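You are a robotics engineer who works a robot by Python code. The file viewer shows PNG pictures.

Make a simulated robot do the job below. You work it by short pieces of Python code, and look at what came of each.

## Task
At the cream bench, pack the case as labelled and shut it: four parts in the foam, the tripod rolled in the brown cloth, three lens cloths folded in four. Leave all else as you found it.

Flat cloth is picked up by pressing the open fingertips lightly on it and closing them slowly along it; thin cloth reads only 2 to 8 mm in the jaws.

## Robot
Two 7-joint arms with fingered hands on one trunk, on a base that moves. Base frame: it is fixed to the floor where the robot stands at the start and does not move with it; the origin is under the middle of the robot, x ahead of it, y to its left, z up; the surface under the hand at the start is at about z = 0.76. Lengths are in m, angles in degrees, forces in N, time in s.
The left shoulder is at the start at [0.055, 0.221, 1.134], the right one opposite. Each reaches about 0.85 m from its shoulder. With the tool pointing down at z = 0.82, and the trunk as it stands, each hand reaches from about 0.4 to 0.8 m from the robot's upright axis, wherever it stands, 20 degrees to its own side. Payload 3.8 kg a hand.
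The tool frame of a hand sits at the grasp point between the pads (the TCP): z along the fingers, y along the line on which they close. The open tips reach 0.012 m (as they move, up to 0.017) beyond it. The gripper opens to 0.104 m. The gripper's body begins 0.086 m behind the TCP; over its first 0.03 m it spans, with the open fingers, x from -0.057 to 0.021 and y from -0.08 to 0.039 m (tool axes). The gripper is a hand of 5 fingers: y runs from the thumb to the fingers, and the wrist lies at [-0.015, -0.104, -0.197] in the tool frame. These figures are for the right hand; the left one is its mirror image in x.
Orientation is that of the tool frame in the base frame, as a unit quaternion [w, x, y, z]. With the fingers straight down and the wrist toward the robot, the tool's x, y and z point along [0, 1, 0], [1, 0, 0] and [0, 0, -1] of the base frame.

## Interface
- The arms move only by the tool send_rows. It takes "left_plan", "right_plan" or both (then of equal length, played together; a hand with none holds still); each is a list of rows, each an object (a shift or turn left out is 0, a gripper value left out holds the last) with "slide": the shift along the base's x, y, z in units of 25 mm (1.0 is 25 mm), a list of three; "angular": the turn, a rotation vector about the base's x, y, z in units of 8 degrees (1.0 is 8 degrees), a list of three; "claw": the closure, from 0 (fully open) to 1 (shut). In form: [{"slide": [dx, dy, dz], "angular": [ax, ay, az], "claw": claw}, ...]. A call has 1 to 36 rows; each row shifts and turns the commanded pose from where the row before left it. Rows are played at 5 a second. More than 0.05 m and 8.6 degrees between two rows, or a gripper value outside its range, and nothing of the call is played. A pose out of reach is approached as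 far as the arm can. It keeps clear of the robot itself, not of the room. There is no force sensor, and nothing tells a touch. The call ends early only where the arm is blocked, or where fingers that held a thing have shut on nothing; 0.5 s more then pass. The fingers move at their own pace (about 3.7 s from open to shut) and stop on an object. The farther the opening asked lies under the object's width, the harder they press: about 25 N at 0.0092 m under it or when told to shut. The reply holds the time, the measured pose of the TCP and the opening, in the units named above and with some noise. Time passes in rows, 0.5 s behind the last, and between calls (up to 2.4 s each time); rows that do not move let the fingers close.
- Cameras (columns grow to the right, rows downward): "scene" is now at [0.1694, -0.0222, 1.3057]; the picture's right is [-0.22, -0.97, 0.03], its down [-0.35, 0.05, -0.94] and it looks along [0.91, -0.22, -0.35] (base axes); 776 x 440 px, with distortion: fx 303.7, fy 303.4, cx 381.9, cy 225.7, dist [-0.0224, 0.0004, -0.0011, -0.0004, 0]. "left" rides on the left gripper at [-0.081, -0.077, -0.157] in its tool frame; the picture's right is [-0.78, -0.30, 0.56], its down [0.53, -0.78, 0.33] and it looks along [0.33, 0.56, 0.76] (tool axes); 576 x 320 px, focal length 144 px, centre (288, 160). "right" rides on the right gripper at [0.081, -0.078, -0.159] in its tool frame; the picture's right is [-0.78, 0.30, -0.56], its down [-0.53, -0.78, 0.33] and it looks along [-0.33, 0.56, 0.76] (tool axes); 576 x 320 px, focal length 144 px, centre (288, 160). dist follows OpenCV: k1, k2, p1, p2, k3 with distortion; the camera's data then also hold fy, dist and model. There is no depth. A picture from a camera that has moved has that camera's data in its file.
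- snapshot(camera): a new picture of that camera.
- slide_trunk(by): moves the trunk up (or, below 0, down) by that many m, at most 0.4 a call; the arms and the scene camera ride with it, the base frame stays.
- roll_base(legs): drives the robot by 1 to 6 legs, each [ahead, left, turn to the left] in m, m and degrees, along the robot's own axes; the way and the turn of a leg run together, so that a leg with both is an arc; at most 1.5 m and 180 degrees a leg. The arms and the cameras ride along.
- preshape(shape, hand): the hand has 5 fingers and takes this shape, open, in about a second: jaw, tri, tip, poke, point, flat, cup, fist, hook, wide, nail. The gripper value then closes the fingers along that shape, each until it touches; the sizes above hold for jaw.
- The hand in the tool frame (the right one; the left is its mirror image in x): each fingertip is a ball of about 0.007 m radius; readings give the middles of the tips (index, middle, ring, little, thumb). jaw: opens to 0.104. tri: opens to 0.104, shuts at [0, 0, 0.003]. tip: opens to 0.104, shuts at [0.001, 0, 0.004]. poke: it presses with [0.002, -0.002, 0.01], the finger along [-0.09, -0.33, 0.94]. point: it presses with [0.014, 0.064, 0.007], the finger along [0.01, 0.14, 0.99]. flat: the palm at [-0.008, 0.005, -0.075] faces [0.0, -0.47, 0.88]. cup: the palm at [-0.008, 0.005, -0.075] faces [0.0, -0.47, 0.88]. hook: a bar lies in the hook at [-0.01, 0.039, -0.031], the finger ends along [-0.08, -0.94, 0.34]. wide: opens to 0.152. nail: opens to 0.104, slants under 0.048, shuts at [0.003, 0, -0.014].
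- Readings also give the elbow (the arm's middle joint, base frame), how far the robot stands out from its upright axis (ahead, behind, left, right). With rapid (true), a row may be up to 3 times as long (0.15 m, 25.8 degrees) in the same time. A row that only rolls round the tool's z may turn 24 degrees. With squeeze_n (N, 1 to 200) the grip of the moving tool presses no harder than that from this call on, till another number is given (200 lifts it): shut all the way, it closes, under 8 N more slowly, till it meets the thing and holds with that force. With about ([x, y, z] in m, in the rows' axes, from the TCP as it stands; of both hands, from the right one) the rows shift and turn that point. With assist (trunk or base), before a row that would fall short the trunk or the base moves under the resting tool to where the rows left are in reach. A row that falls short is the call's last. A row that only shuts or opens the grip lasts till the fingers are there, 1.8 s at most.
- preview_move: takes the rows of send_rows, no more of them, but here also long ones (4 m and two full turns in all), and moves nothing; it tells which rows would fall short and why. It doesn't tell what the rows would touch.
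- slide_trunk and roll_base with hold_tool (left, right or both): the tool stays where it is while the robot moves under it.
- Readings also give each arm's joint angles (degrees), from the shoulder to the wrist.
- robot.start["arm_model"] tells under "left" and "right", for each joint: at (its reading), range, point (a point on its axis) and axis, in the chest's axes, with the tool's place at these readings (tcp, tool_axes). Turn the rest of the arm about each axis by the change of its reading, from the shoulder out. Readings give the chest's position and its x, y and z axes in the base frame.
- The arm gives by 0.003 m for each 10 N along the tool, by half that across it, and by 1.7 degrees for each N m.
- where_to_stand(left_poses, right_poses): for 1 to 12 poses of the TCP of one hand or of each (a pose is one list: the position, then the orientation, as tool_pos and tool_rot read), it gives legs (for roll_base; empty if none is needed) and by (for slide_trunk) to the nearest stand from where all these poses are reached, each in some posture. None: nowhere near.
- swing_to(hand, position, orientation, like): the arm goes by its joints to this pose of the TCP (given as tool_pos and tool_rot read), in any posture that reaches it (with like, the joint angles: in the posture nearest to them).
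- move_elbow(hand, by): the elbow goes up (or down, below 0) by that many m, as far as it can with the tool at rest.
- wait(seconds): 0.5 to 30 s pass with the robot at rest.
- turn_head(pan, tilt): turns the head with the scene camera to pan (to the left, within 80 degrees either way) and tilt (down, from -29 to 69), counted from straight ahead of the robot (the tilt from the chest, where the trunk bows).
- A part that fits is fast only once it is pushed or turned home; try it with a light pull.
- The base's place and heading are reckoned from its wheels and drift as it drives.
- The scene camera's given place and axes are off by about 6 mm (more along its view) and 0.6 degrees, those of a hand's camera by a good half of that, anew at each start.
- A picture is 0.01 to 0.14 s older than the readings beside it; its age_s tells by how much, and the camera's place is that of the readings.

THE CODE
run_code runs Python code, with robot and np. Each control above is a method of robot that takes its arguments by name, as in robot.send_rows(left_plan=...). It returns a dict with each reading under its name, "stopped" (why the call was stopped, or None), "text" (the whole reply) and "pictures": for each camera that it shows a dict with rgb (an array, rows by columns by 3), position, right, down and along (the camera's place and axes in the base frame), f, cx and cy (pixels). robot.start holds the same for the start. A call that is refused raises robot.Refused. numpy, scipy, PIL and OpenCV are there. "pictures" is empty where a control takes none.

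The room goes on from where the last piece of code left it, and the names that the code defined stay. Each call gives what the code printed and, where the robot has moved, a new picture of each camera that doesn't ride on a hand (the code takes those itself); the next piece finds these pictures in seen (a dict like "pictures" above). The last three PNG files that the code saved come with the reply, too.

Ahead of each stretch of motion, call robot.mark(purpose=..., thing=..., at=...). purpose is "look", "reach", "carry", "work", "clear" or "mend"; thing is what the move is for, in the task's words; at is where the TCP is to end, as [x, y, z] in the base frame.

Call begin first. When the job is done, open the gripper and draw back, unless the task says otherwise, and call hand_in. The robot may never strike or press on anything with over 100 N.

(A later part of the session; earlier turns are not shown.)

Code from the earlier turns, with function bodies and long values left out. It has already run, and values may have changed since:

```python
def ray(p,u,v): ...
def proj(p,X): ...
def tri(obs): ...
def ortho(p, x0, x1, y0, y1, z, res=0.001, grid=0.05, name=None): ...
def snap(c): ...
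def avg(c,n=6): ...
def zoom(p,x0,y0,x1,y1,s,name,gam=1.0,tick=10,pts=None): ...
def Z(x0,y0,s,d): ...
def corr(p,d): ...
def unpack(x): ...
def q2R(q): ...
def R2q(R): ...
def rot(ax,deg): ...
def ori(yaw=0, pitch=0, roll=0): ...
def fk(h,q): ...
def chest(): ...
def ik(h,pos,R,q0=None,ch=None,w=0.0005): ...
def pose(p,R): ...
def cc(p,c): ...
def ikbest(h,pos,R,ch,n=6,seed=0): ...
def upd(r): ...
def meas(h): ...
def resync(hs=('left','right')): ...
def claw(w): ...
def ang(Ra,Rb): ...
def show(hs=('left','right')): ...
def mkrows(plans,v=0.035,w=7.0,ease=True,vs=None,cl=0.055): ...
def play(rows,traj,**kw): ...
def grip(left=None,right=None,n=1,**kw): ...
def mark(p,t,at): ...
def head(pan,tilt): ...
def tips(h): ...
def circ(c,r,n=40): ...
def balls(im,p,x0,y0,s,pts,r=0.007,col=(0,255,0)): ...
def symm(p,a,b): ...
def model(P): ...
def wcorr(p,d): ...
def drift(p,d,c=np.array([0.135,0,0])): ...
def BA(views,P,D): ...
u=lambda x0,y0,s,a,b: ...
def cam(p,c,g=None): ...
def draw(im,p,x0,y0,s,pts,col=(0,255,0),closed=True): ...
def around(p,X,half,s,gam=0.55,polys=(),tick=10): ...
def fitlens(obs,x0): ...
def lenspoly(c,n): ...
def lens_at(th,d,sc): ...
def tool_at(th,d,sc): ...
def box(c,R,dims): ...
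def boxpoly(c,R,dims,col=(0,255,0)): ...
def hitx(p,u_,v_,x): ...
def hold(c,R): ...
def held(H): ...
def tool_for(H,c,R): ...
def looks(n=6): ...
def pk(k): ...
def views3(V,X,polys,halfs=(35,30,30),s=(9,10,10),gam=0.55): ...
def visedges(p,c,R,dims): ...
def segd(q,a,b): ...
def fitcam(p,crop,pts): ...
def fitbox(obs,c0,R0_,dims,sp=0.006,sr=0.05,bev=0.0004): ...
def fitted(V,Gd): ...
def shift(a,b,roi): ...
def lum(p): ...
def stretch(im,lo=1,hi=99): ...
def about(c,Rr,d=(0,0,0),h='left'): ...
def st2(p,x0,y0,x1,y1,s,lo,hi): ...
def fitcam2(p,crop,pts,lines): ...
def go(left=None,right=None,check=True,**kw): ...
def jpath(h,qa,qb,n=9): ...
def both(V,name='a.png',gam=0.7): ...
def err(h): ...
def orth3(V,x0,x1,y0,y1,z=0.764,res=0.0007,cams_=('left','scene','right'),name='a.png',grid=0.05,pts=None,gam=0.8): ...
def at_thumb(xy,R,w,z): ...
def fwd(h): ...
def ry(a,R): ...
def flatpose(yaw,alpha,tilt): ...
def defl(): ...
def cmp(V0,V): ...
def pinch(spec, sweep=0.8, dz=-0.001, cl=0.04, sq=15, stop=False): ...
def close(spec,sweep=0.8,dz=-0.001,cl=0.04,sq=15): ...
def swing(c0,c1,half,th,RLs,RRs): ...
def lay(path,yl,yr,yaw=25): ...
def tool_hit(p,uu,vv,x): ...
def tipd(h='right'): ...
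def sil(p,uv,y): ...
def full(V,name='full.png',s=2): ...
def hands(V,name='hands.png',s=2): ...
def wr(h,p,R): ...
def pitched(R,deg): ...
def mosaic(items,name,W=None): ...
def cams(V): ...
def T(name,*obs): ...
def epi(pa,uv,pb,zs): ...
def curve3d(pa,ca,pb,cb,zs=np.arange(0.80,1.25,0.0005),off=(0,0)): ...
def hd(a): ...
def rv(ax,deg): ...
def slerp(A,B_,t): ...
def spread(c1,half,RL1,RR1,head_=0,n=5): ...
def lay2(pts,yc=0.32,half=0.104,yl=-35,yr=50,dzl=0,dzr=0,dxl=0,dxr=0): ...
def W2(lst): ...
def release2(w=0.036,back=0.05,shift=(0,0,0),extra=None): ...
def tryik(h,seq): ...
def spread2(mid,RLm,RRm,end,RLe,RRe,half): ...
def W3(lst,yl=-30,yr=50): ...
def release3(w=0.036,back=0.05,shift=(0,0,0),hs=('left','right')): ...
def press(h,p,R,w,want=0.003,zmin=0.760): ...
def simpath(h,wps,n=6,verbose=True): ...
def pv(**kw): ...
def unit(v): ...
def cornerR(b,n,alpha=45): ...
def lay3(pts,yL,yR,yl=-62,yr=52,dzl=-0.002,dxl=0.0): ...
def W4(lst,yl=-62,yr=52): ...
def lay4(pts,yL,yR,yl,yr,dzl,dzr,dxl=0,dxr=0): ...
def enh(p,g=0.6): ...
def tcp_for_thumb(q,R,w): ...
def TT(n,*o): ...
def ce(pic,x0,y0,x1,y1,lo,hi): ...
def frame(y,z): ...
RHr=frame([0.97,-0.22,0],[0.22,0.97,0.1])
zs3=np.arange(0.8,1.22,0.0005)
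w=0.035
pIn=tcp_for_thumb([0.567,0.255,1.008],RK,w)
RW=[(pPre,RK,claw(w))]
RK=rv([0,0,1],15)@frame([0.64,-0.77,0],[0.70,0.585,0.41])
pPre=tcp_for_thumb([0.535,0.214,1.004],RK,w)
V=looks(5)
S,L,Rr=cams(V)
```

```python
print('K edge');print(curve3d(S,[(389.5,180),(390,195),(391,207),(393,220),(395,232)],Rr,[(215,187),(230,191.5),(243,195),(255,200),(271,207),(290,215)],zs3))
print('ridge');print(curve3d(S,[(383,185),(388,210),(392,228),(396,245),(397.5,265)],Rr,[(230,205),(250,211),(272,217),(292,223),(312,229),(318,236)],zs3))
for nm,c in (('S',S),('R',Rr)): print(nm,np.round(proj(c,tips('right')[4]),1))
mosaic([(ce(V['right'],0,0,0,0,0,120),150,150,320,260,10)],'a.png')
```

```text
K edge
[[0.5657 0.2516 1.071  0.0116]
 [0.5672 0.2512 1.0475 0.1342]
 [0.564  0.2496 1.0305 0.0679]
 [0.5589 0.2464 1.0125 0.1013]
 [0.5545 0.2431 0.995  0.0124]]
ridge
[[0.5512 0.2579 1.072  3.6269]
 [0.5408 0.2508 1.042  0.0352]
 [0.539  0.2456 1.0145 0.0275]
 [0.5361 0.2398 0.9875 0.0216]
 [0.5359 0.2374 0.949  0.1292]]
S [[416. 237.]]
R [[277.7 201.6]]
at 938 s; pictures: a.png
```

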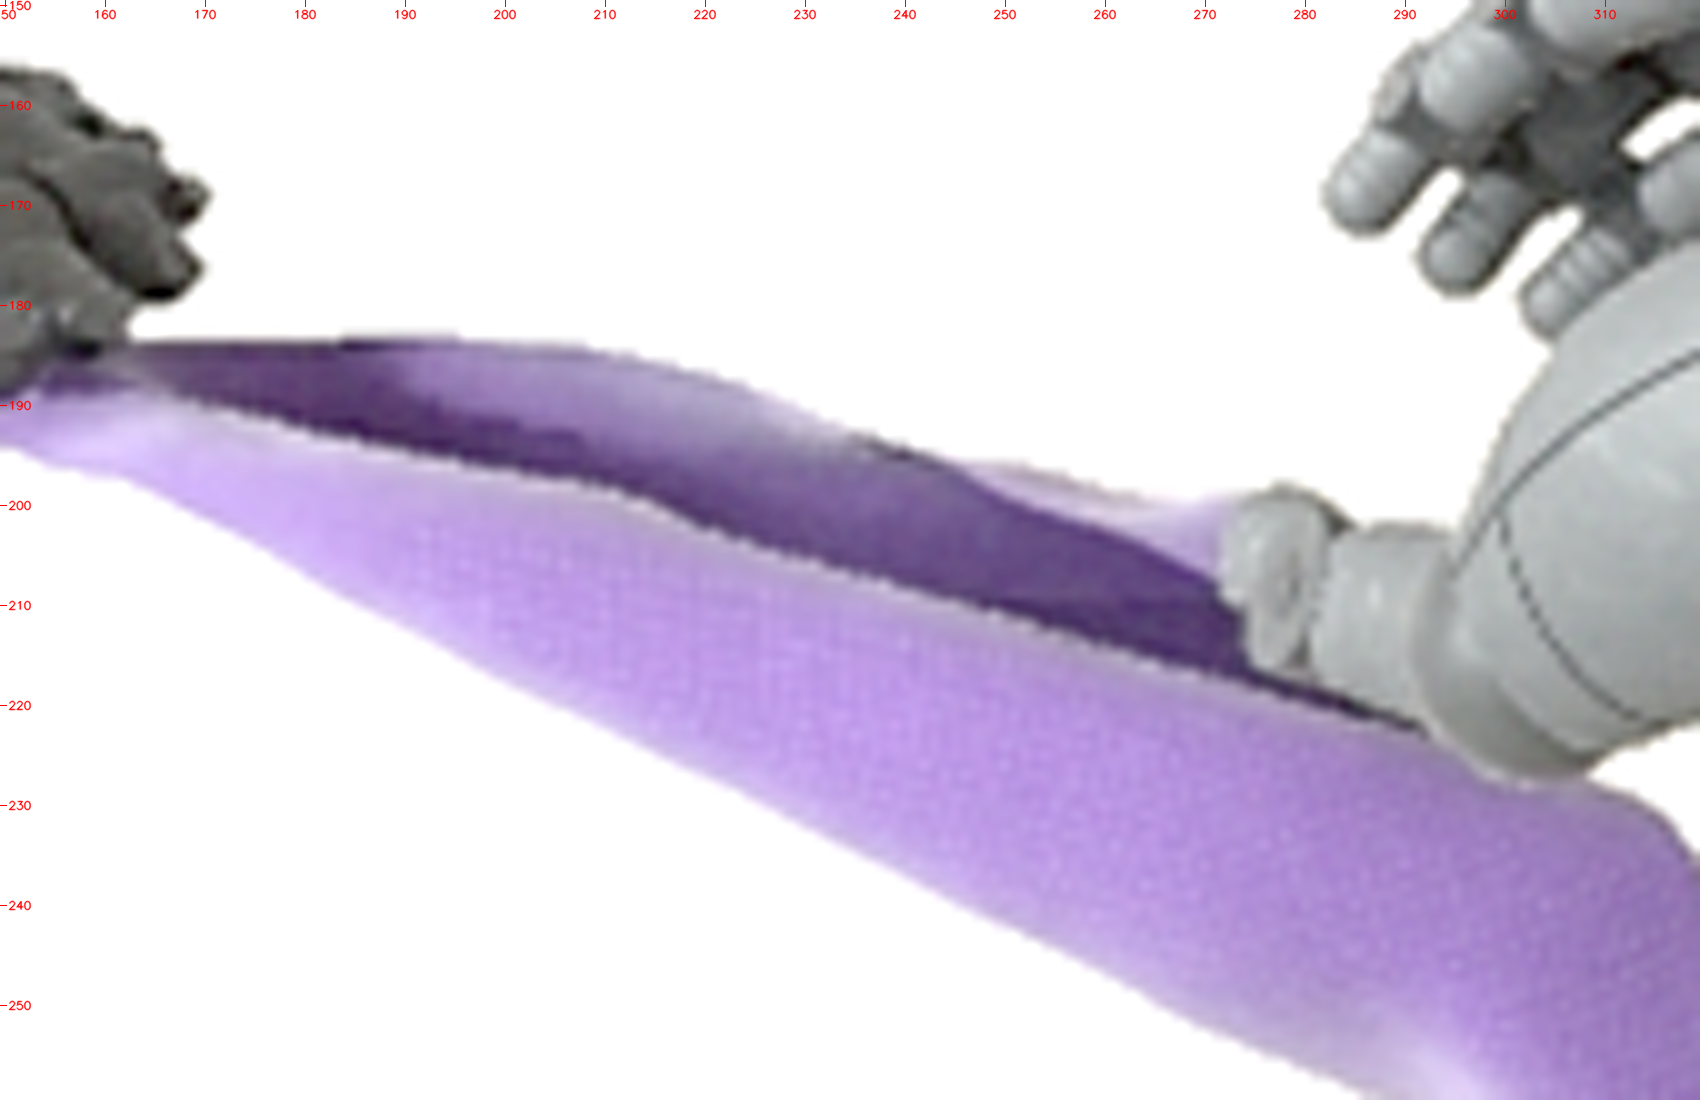

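```python
RK2=rv([0,0,1],3)@frame([0.64,-0.77,0],[0.70,0.585,0.41])
RW=[(tcp_for_thumb([0.541,0.245,1.008],slerp(RK,RK2,0.7),w),slerp(RK,RK2,0.7),claw(w)),(tcp_for_thumb([0.552,0.258,1.010],RK2,w),RK2,claw(w)),(tcp_for_thumb([0.568,0.262,1.011],RK2,w),RK2,claw(w))]
mark('mend','purple lens cloth corner',RW[-1][0])
go(right=RW,v=0.006,w=3)
V=looks(5); S,L,Rr=cams(V)
show(['right']); print(tips('right'))
mosaic([(ce(V['scene'],0,0,0,0,0,190),330,150,450,300,6),(ce(V['right'],0,0,0,0,0,150),230,140,340,260,9)],'a.png')
```

```text
t 940.6 stopped None
right [0.5826 0.2421 1.0104] err [-0.4  0.3  0.6] ang 0.5 open 0.0355 q [20.4, 11.6, -50.7, 108.3, 94.6, 48.9, 10.3] elb [0.191, -0.059, 0.8521]
[[0.5995 0.225  1.0183]
 [0.6045 0.2308 1.0025]
 [0.6085 0.2313 0.9855]
 [0.6058 0.2269 0.9677]
 [0.5672 0.2622 1.0122]]
at 941 s; pictures: scene, a.png
```

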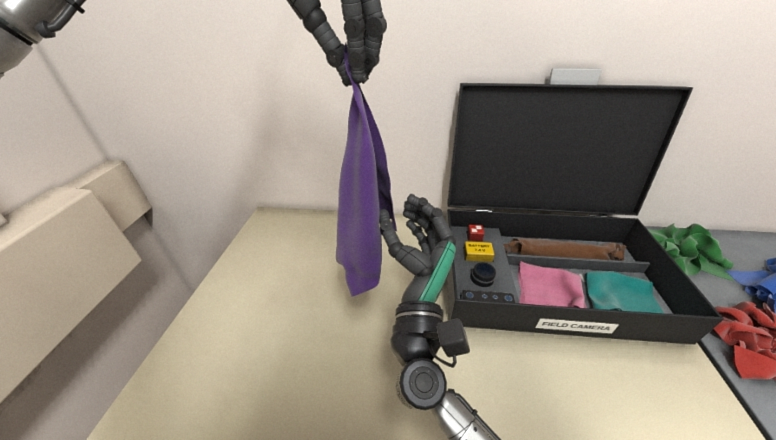

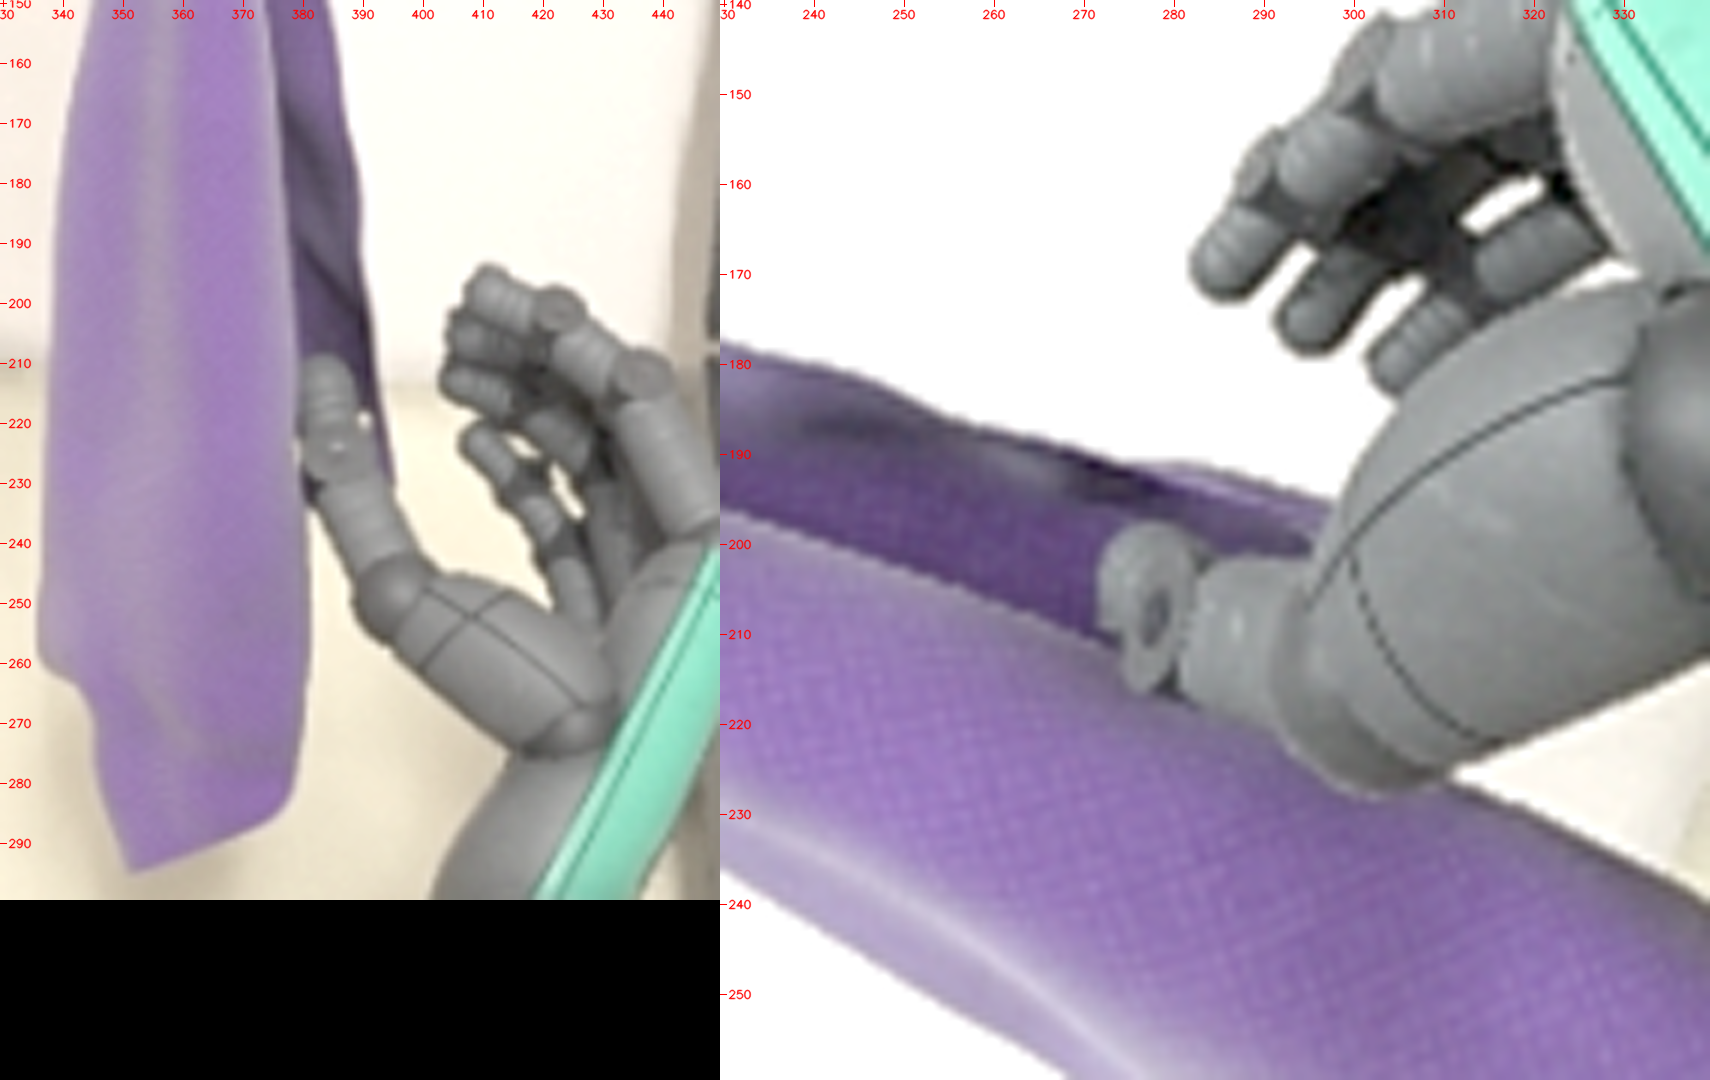

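```python
print('K edge');print(curve3d(S,[(389.5,180),(390,195),(391.3,205),(392.3,213),(393.5,222),(395,231)],Rr,[(230,177.5),(245,181.5),(255,186),(273,190.5),(283,194.5),(296,200),(310,206)],zs3))
print(RK2)
```

```text
K edge
[[0.5575 0.2505 1.075  0.1556]
 [0.5605 0.2504 1.051  0.0852]
 [0.5575 0.2484 1.0375 0.0148]
 [0.5596 0.2474 1.023  0.0088]
 [0.5541 0.2452 1.012  0.0403]
 [0.5467 0.2423 1.0025 0.0836]]
[[-0.3011  0.6786  0.67  ]
 [-0.2782 -0.7345  0.6189]
 [ 0.9121  0.      0.4099]]
at 941 s; pictures: none, as the robot has not moved
```

```python
thumb=np.array([0.571,0.261,1.009])
tp=tcp_for_thumb(thumb,RK2,0.003)
mark('mend','purple lens cloth corner',tp)
go(right=[(tp,RK2,1)],v=0.005,cl=0.05,squeeze_n=15,ease=False)
grip(right=1)
V=looks(5); S,L,Rr=cams(V)
show(['right','left']); print(tips('right'))
mosaic([(ce(V['scene'],0,0,0,0,0,190),330,150,450,300,6),(ce(V['right'],0,0,0,0,0,150),230,140,340,260,9)],'a.png')
```

```text
t 943.4 stopped None
right [0.575  0.252  1.0094] err [-0.1 -0.5  1.6] ang 0.5 open 0.0 q [19.9, 10.4, -51.8, 108.0, 93.3, 49.7, 10.0] elb [0.1881, -0.052, 0.85]
left [0.5495 0.2845 1.1993] err [-0.5 -0.5 -0.7] ang 0.4 open 0.0 q [108.7, 37.8, -64.2, 74.5, -46.7, 91.2, 131.7] elb [0.3551, 0.5789, 1.187]
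[[0.5796 0.2505 1.0168]
 [0.5844 0.2561 1.0012]
 [0.5832 0.2608 0.9843]
 [0.5814 0.2547 0.9663]
 [0.5718 0.2607 1.0102]]
at 944 s; pictures: scene, a.png
```

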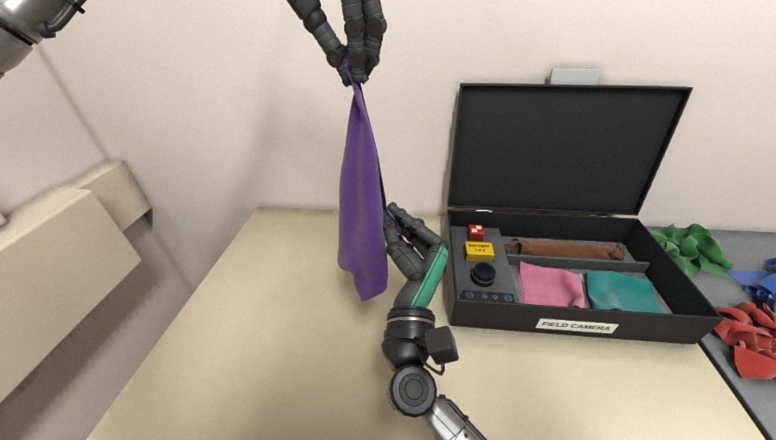

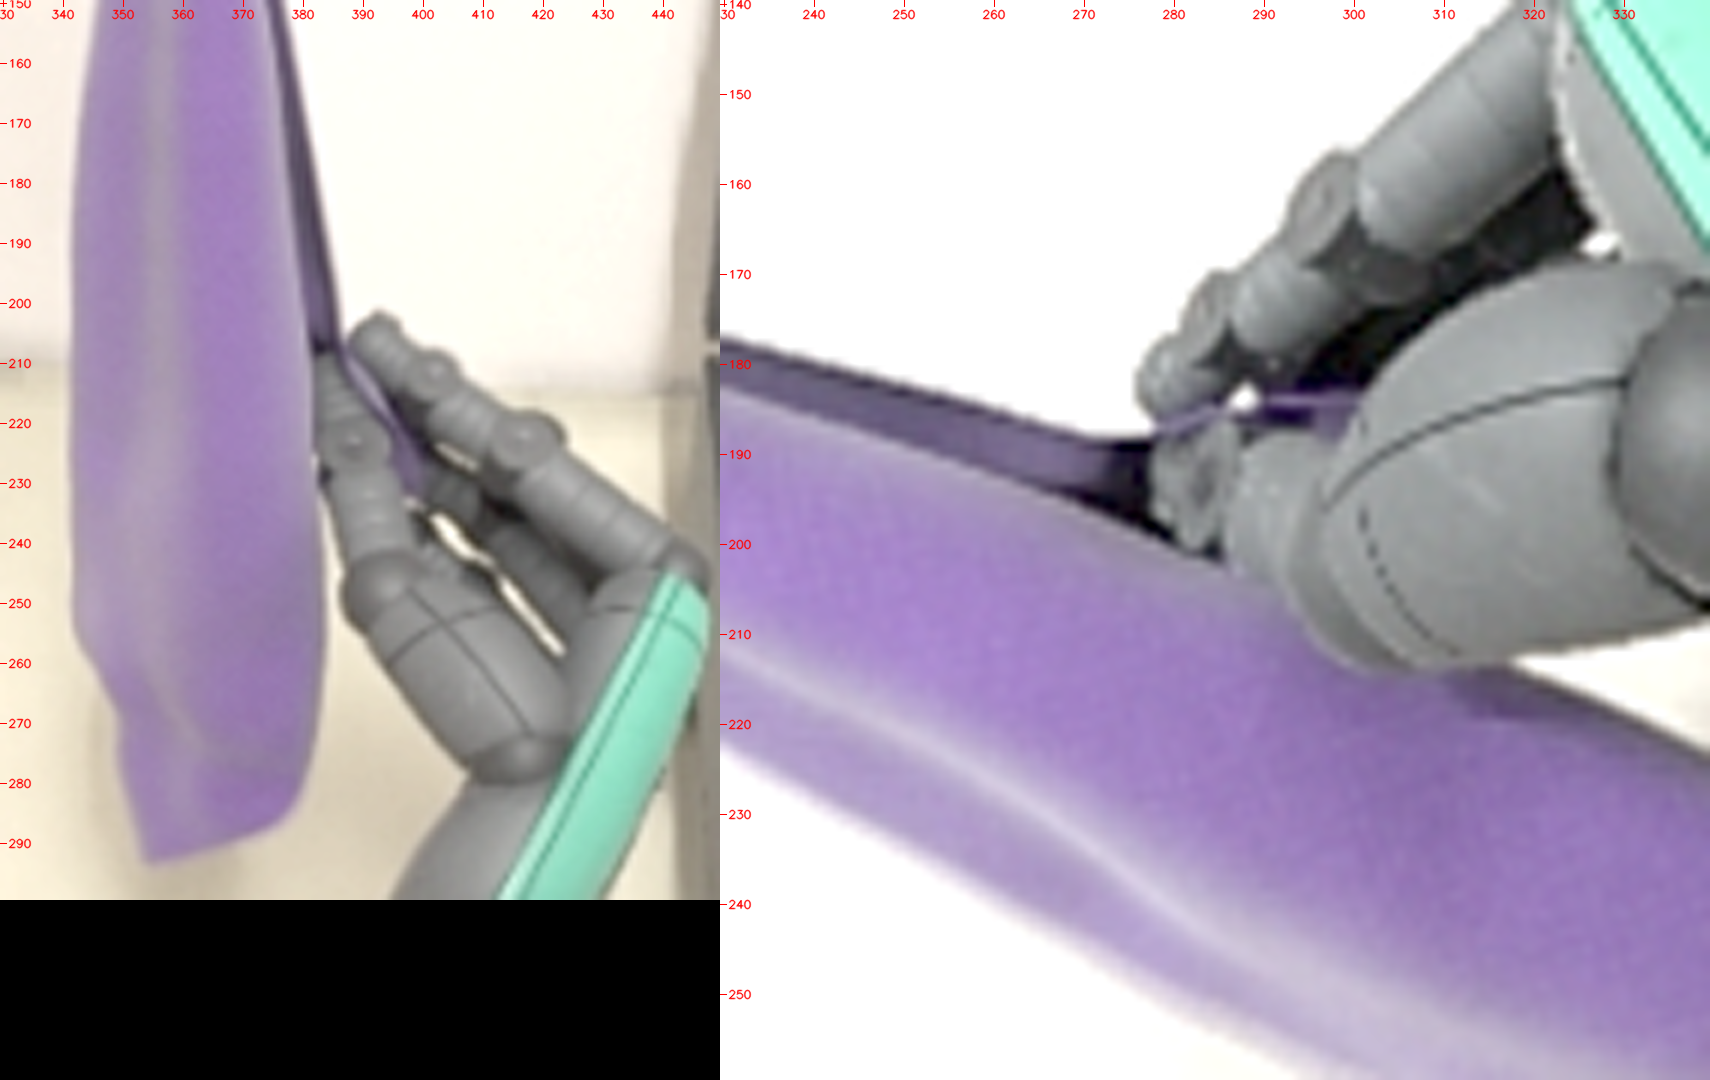

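```python
def layout(phi,c,steps,yl,yr,D=0.188):
    # c: centre of the hem on the bench; steps: (along, z, pitch left, pitch right)
    f=np.array([np.cos(np.radians(phi)),np.sin(np.radians(phi)),0]); l=np.array([-f[1],f[0],0])
    LW=[(np.r_[c,0]+f*a+l*D/2+[0,0,z],ori(yl,pl_),1) for a,z,pl_,pr_ in steps]
    RW=[(np.r_[c,0]+f*a-l*D/2+[0,0,z],ori(yr,pr_),1) for a,z,pl_,pr_ in steps]
    return LW,RW
steps=[(-0.02,1.0,0,25),(0.07,0.916,-5,25),(0.145,0.85,-10,25),(0.09,0.817,-22,24),(0.025,0.787,-28,22)]
for phi,c,yl,yr in [(90,(0.50,0.28),-105,90),(70,(0.49,0.28),-115,90),(55,(0.49,0.29),-120,85)]:
    LW,RW=layout(phi,np.array(c),steps,yl,yr)
    print('phi',phi); simpath('left',[(p,R) for p,R,_ in LW]); simpath('right',[(p,R) for p,R,_ in RW])
```

```text
phi 90
[0.406 0.26  1.   ] [ 95.  55. -74. 124. -63.  72. 142.] 0.0 elb [0.3  0.64 1.13]
[0.406 0.35  0.916] [ 87.  71. -79. 127. -69.  71. 127.] 0.0 elb [0.24 0.69 1.11]
[0.406 0.425 0.85 ] [ 81.  79. -84. 125. -75.  69. 115.] 0.0 elb [0.19 0.7  1.11]
[0.406 0.37  0.817] [ 81.  64. -89. 128. -95.  72. 137.] 0.0 elb [0.26 0.67 1.09]
[0.406 0.305 0.787] [  80.   46.  -93.  123. -106.   75.  152.] 0.0 elb [0.32 0.61 1.06]
[0.594 0.26  1.   ] [ 125.   24. -129.   83.   10.   41.   89.] 0.0001 elb [ 0.37 -0.12  1.24]
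[0.594 0.35  0.916] [ 112.   10. -125.   72.   12.   34.   85.] 0.0 elb [ 0.4  -0.05  1.18]
[0.594 0.425 0.85 ] [ 100.   -5. -125.   53.   12.   34.   84.] 0.0 elb [0.4  0.03 1.12]
[0.594 0.37  0.817] [  98.    3. -125.   59.   11.   33.   78.] 0.0 elb [ 0.41 -0.01  1.11]
[0.594 0.305 0.787] [  97.   11. -127.   64.    9.   35.   74.] 0.0 elb [ 0.41 -0.06  1.11]
phi 70
[0.395 0.293 1.   ] [ 93.  59. -72. 123. -57.  79. 130.] 0.0 elb [0.29 0.66 1.12]
[0.426 0.378 0.916] [ 85.  69. -77. 120. -65.  79. 113.] 0.0 elb [0.24 0.68 1.11]
[0.451 0.448 0.85 ] [ 80.  72. -81. 112. -72.  78. 100.] 0.0 elb [0.22 0.69 1.1 ]
[0.432 0.397 0.817] [ 80.  64. -86. 122. -91.  75. 120.] 0.0 elb [0.26 0.67 1.08]
[0.41  0.336 0.787] [  78.   52.  -91.  124. -104.   76.  137.] 0.0 elb [0.3  0.63 1.06]
[0.571 0.229 1.   ] [ 127.   32. -128.   91.    5.   40.   91.] 0.0001 elb [ 0.35 -0.16  1.24]
[0.602 0.314 0.916] [ 111.   16. -123.   73.    7.   36.   86.] 0.0 elb [ 0.4  -0.08  1.18]
[0.628 0.384 0.85 ] [  97.   -2. -123.   46.    7.   41.   84.] 0.0 elb [0.41 0.01 1.11]
[0.609 0.332 0.817] [  97.    8. -123.   59.    6.   37.   79.] 0.0 elb [ 0.41 -0.04  1.11]
[0.587 0.271 0.787] [  97.   18. -125.   70.    5.   34.   74.] 0.0 elb [ 0.4  -0.09  1.11]
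phi 55
[0.402 0.328 1.   ] [ 91.  62. -70. 121. -54.  84. 120.] 0.0 elb [0.27 0.67 1.12]
[0.453 0.401 0.916] [ 85.  66. -75. 111. -64.  85. 104.] 0.0 elb [0.25 0.68 1.1 ]
[0.496 0.463 0.85 ] [ 81.  65. -79. 100. -71.  84.  92.] 0.0 elb [0.26 0.67 1.09]
[0.465 0.418 0.817] [ 80.  63. -84. 114. -88.  78. 109.] 0.0 elb [0.26 0.67 1.08]
[0.427 0.364 0.787] [  77.   56.  -89.  122. -102.   77.  126.] 0.0 elb [0.29 0.64 1.06]
[0.556 0.22  1.   ] [ 133.   35. -133.  100.   11.   32.   89.] 0.0001 elb [ 0.34 -0.17  1.26]
[0.607 0.293 0.916] [ 114.   19. -127.   79.   13.   31.   83.] 0.0 elb [ 0.39 -0.09  1.19]
[0.65  0.355 0.85 ] [  99.    1. -126.   49.   13.   38.   82.] 0.0 elb [ 0.41 -0.    1.12]
[0.619 0.31  0.817] [  99.   12. -126.   65.   12.   32.   76.] 0.0 elb [ 0.41 -0.06  1.12]
[0.581 0.257 0.787] [ 100.   22. -127.   78.   11.   27.   71.] 0.0 elb [ 0.39 -0.11  1.12]
at 944 s; pictures: none, as the robot has not moved
```

```python
Rend=ori(90,25)
LW=[(np.array([0.525,0.29,1.175]),ori(-101,12),1),(np.array([0.465,0.28,1.125]),ori(-103,6),1),(np.array([0.413,0.265,1.03]),ori(-105,0),1)]
RW=[(np.array([0.595,0.215,1.025]),RHr,1),(np.array([0.61,0.225,1.03]),slerp(RHr,Rend,0.55),1),(np.array([0.596,0.26,1.03]),Rend,1)]
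print(np.round(RW[1][1],2))
print(pv(left=LW,right=RW))
simpath('left',[(p,R) for p,R,_ in LW]); simpath('right',[(p,R) for p,R,_ in RW])
```

```text
[[-0.74  0.66 -0.16]
 [ 0.24  0.47  0.85]
 [ 0.63  0.59 -0.51]]
every row is in reach
left 
[0.525 0.29  1.175] [107.  43. -65.  84. -47.  89. 133.] 0.0 elb [0.34 0.6  1.18]
[0.465 0.28  1.125] [104.  50. -66. 103. -50.  84. 139.] 0.0 elb [0.32 0.63 1.16]
[0.413 0.265 1.03 ] [ 98.  55. -72. 121. -59.  75. 142.] 0.0 elb [0.31 0.64 1.14]
[0.595 0.215 1.025] [ 45.  47. -56. 118. 152.  18.  -5.] 0.0 elb [ 0.26 -0.22  0.97]
[0.61  0.225 1.03 ] [ 65.  40. -56.  92. 135. -35. -28.] 0.0 elb [ 0.32 -0.19  1.01]
[0.596 0.26  1.03 ] [ 85.  29. -65.  82. 118. -59. -48.] 0.0 elb [ 0.38 -0.14  1.08]
at 946 s; pictures: scene
```

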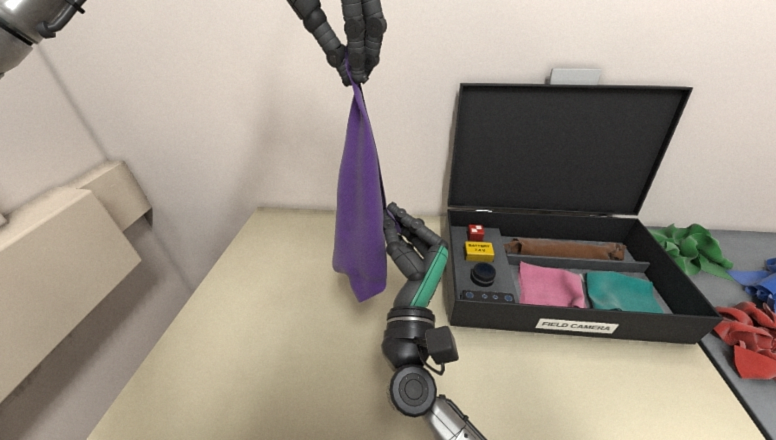

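```python
mark('mend','purple lens cloth: spread',RW[1][0])
go(left=LW[:2],right=RW[:2],v=0.01,w=4)
V=looks(3); S,L,Rr=cams(V)
show(['right','left'])
full(V); hands(V)
```

```text
t 951.8 stopped None
right [0.6103 0.2241 1.0314] err [ 0.3 -0.9  1.4] ang 0.5 open 0.0 q [61.0, 37.8, -49.7, 91.6, 126.8, -38.3, -24.3] elb [0.32, -0.1831, 0.9989]
left [0.4648 0.2797 1.1244] err [-0.2 -0.3 -0.6] ang 0.4 open 0.0 q [103.4, 49.9, -65.9, 103.7, -50.2, 83.7, 138.8] elb [0.3201, 0.6271, 1.1618]
at 952 s; pictures: scene, full.png, hands.png
```

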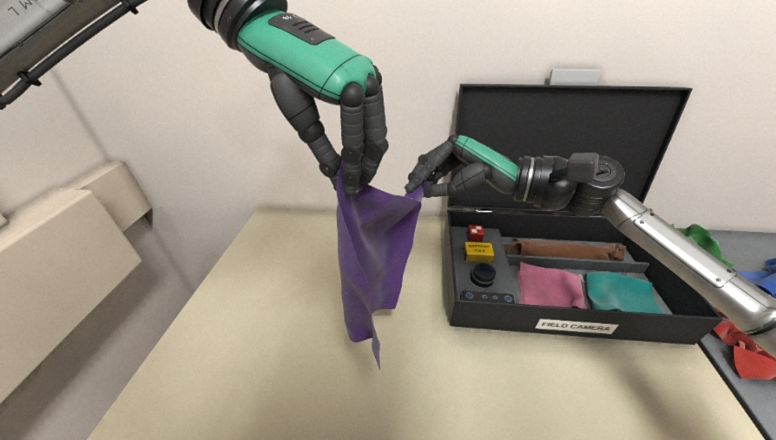

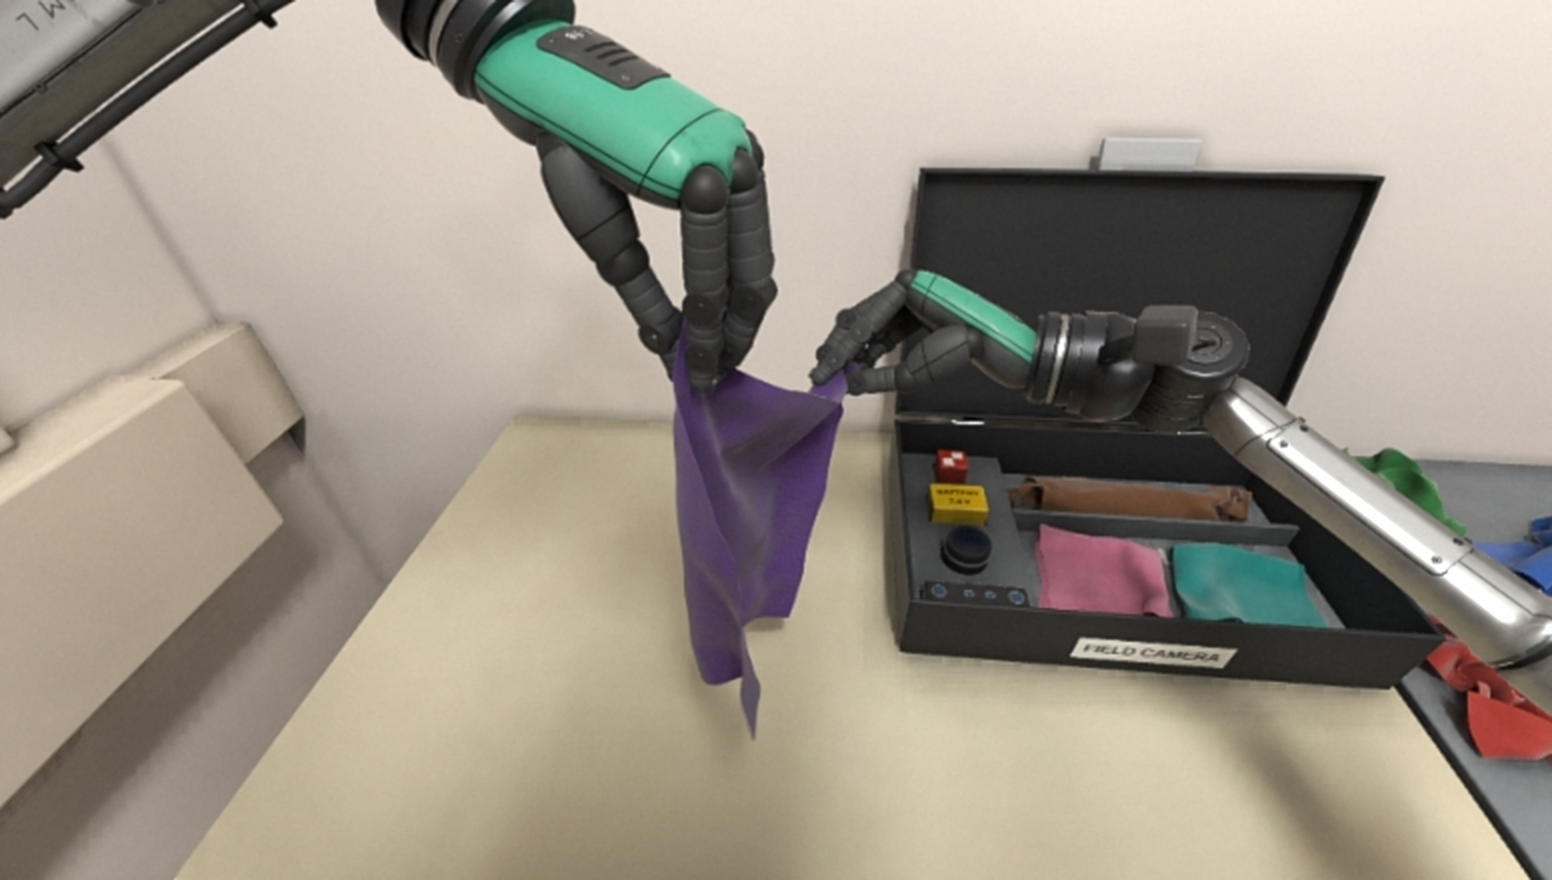

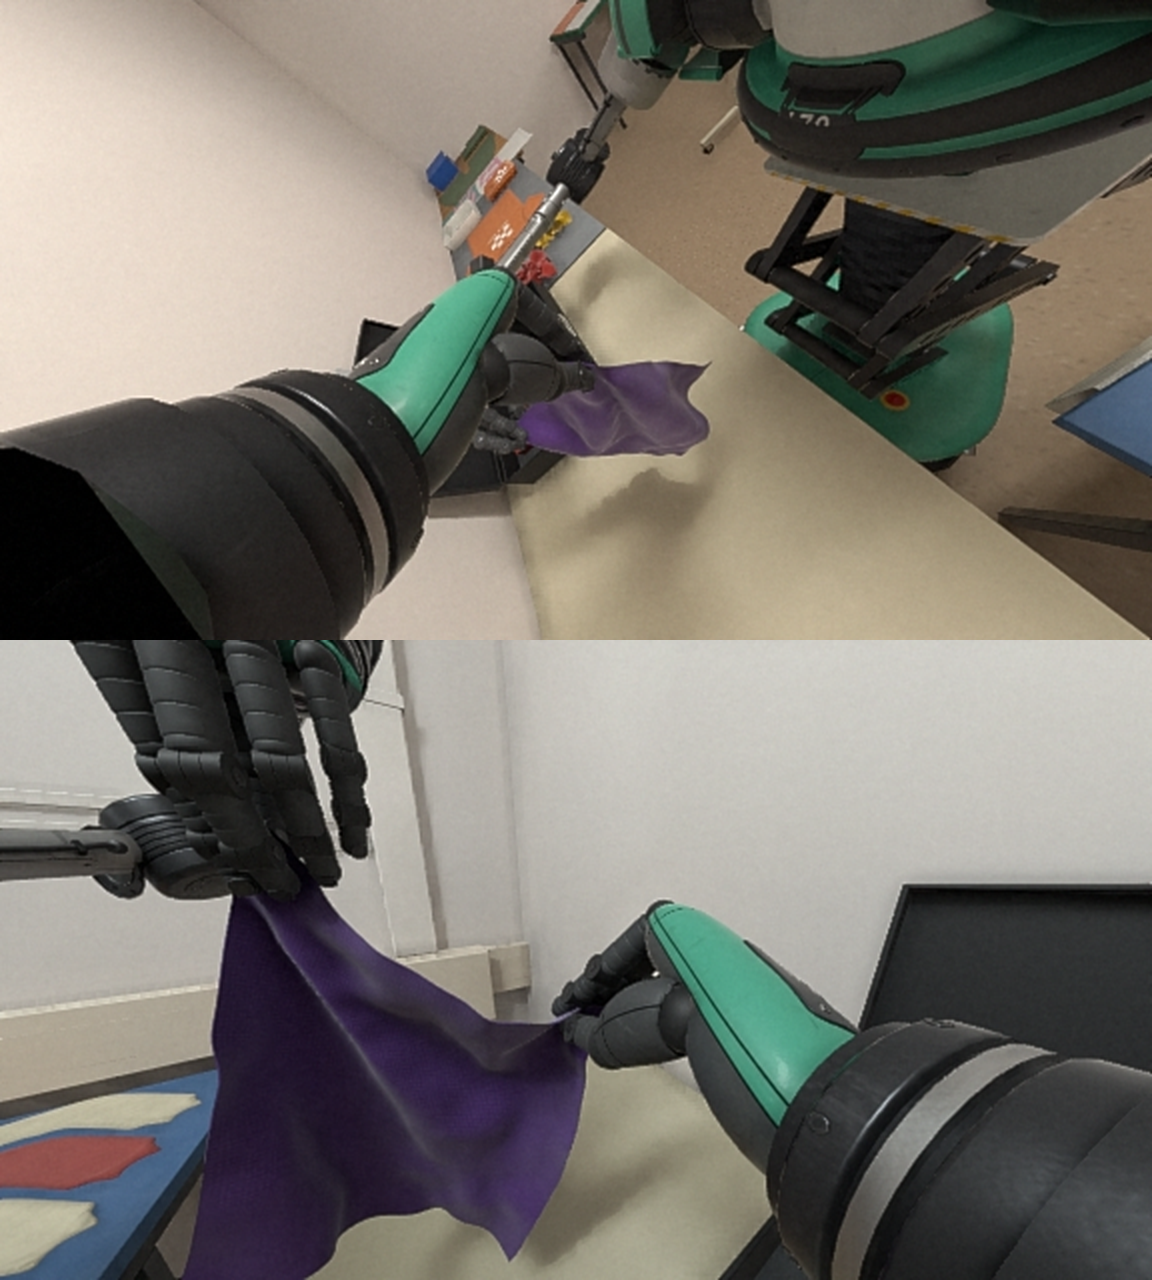

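```python
LW3=[(np.array([0.405,0.268,1.015]),ori(-103,0),1)]
RW3=[(np.array([0.598,0.265,1.015]),Rend,1)]
mark('mend','purple lens cloth: spread',RW3[0][0])
go(left=LW3,right=RW3,v=0.01,w=4)
head(8,55)
V=looks(3); S,L,Rr=cams(V)
show(['right','left'])
full(V); hands(V)
```

```text
t 956.5 stopped None
right [0.5975 0.2652 1.0158] err [-0.5  0.2  0.8] ang 0.8 open 0.0 q [80.6, 25.9, -59.8, 81.2, 111.4, -62.1, -46.8] elb [0.3799, -0.126, 1.0608]
left [0.4051 0.2682 1.0139] err [ 0.1  0.2 -1.1] ang 0.3 open 0.0 q [95.4, 57.2, -71.9, 124.7, -61.7, 72.8, 144.1] elb [0.2949, 0.6508, 1.1308]
at 956 s; pictures: scene, full.png, hands.png
```

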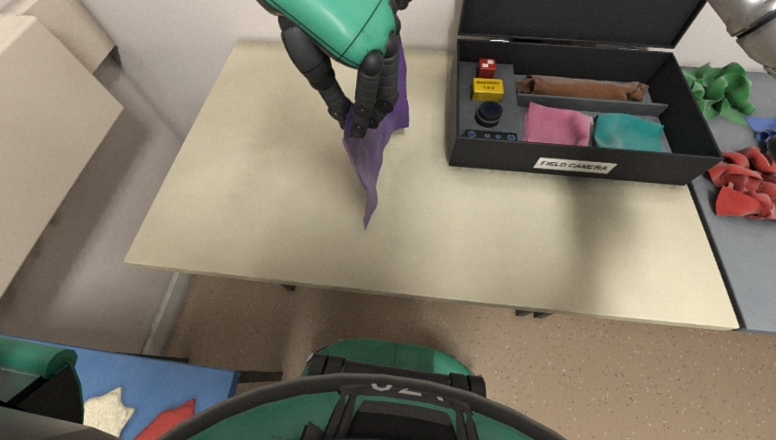

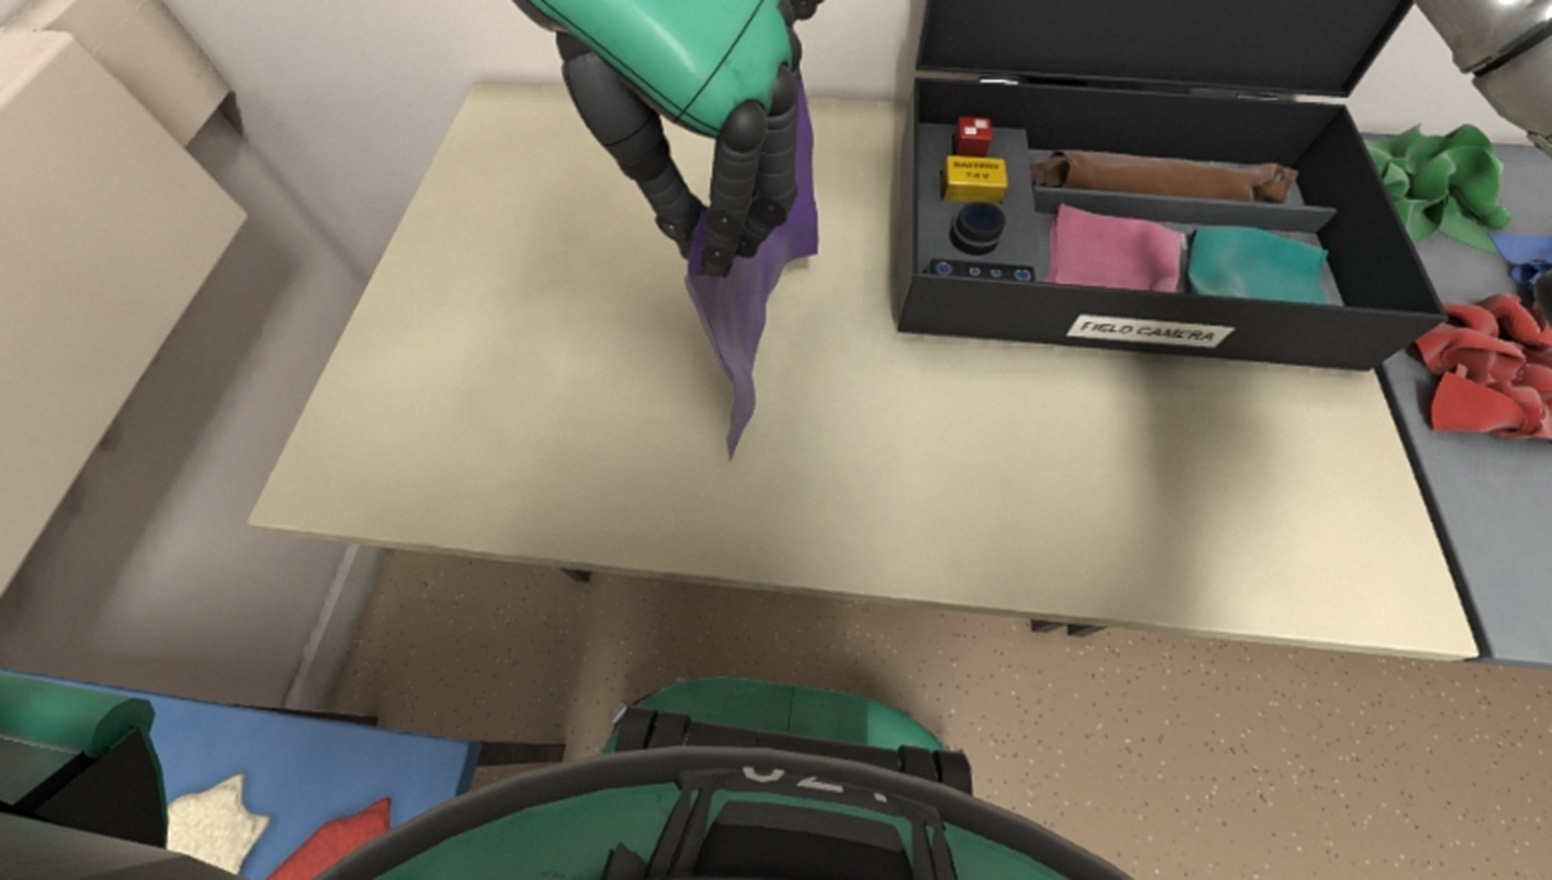

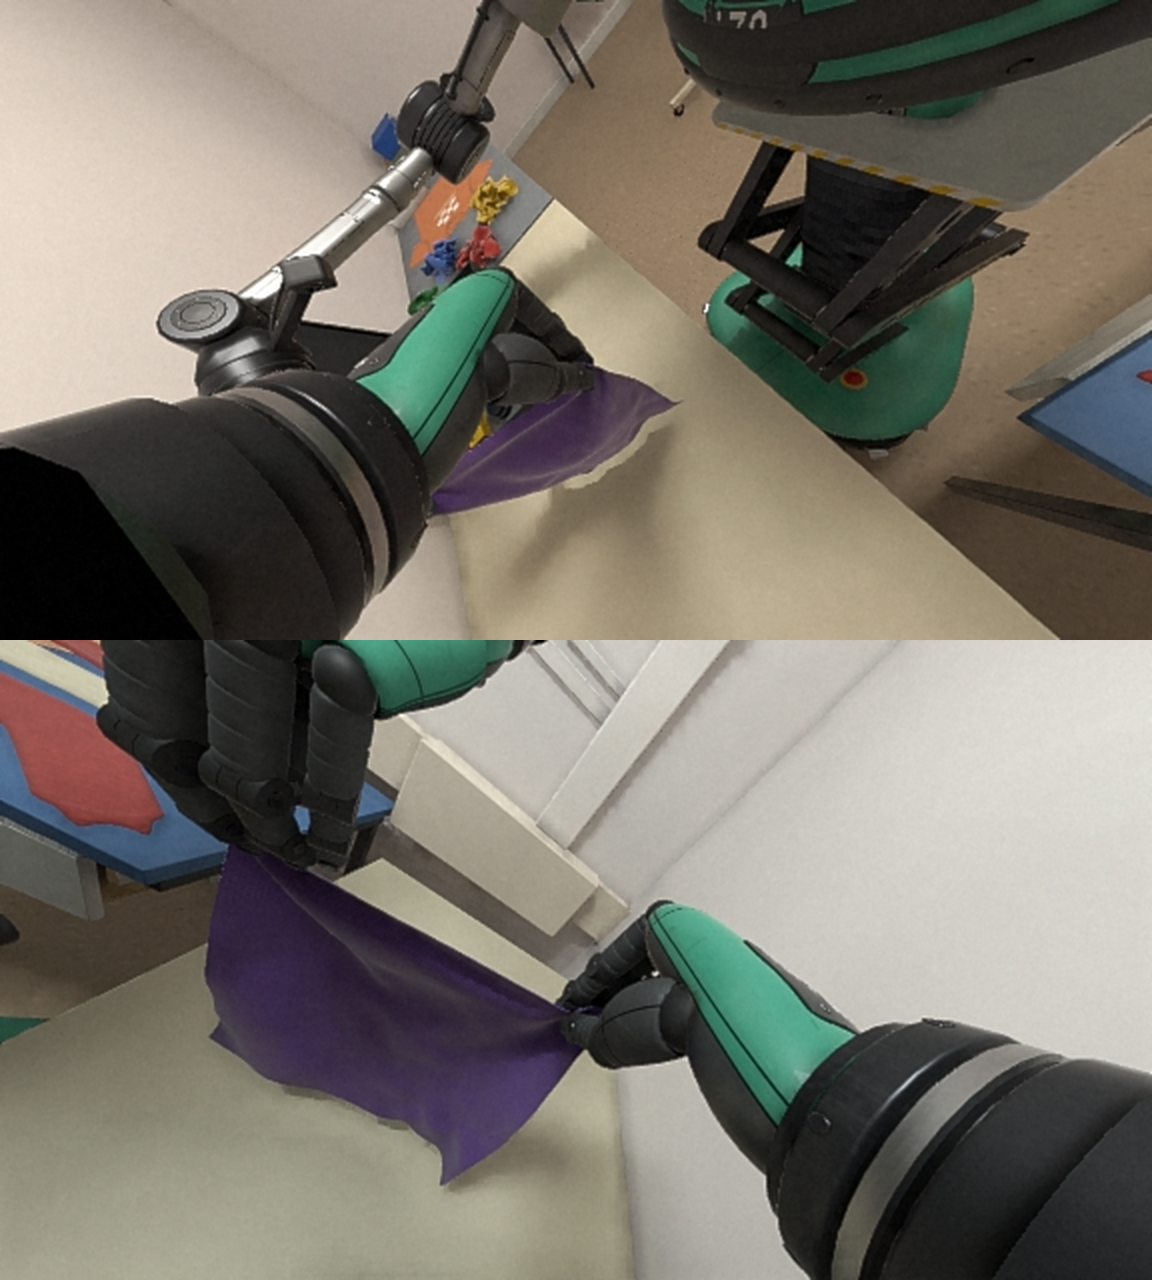

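```python
T('near',(S,365,230.5),(L,341.5,201),(Rr,104.5,199))
T('far',(S,409,126.5),(Rr,221,273))
mosaic([(ce(V['left'],0,0,0,0,0,150),205,170,350,270,12)],'a.png')
mosaic([(ce(V['right'],0,0,0,0,0,130),90,90,310,285,7)],'b.png')
for q in [(0.5,0.266,1.01),(0.5,0.29,1.0),(0.5,0.245,1.0),(0.5,0.266,0.8),(0.62,0.25,0.8)]: print(q,np.round(proj(L,np.array(q)),0),np.round(proj(Rr,np.array(q)),0))
```

```text
near [0.4016 0.271  0.7897] [[0.2, 0.8], [-0.5, 0.4], [-0.1, -0.4]]
far [0.6271 0.2222 0.7946] [[0.1, 0.1], [0.1, -0.1]]
(0.5, 0.266, 1.01) [[250. 223.]] [[214. 145.]]
(0.5, 0.29, 1.0) [[260. 238.]] [[220. 141.]]
(0.5, 0.245, 1.0) [[251. 212.]] [[201. 161.]]
(0.5, 0.266, 0.8) [[310. 223.]] [[167. 223.]]
(0.62, 0.25, 0.8) [[277. 242.]] [[225. 254.]]
at 956 s; pictures: a.png, b.png
```

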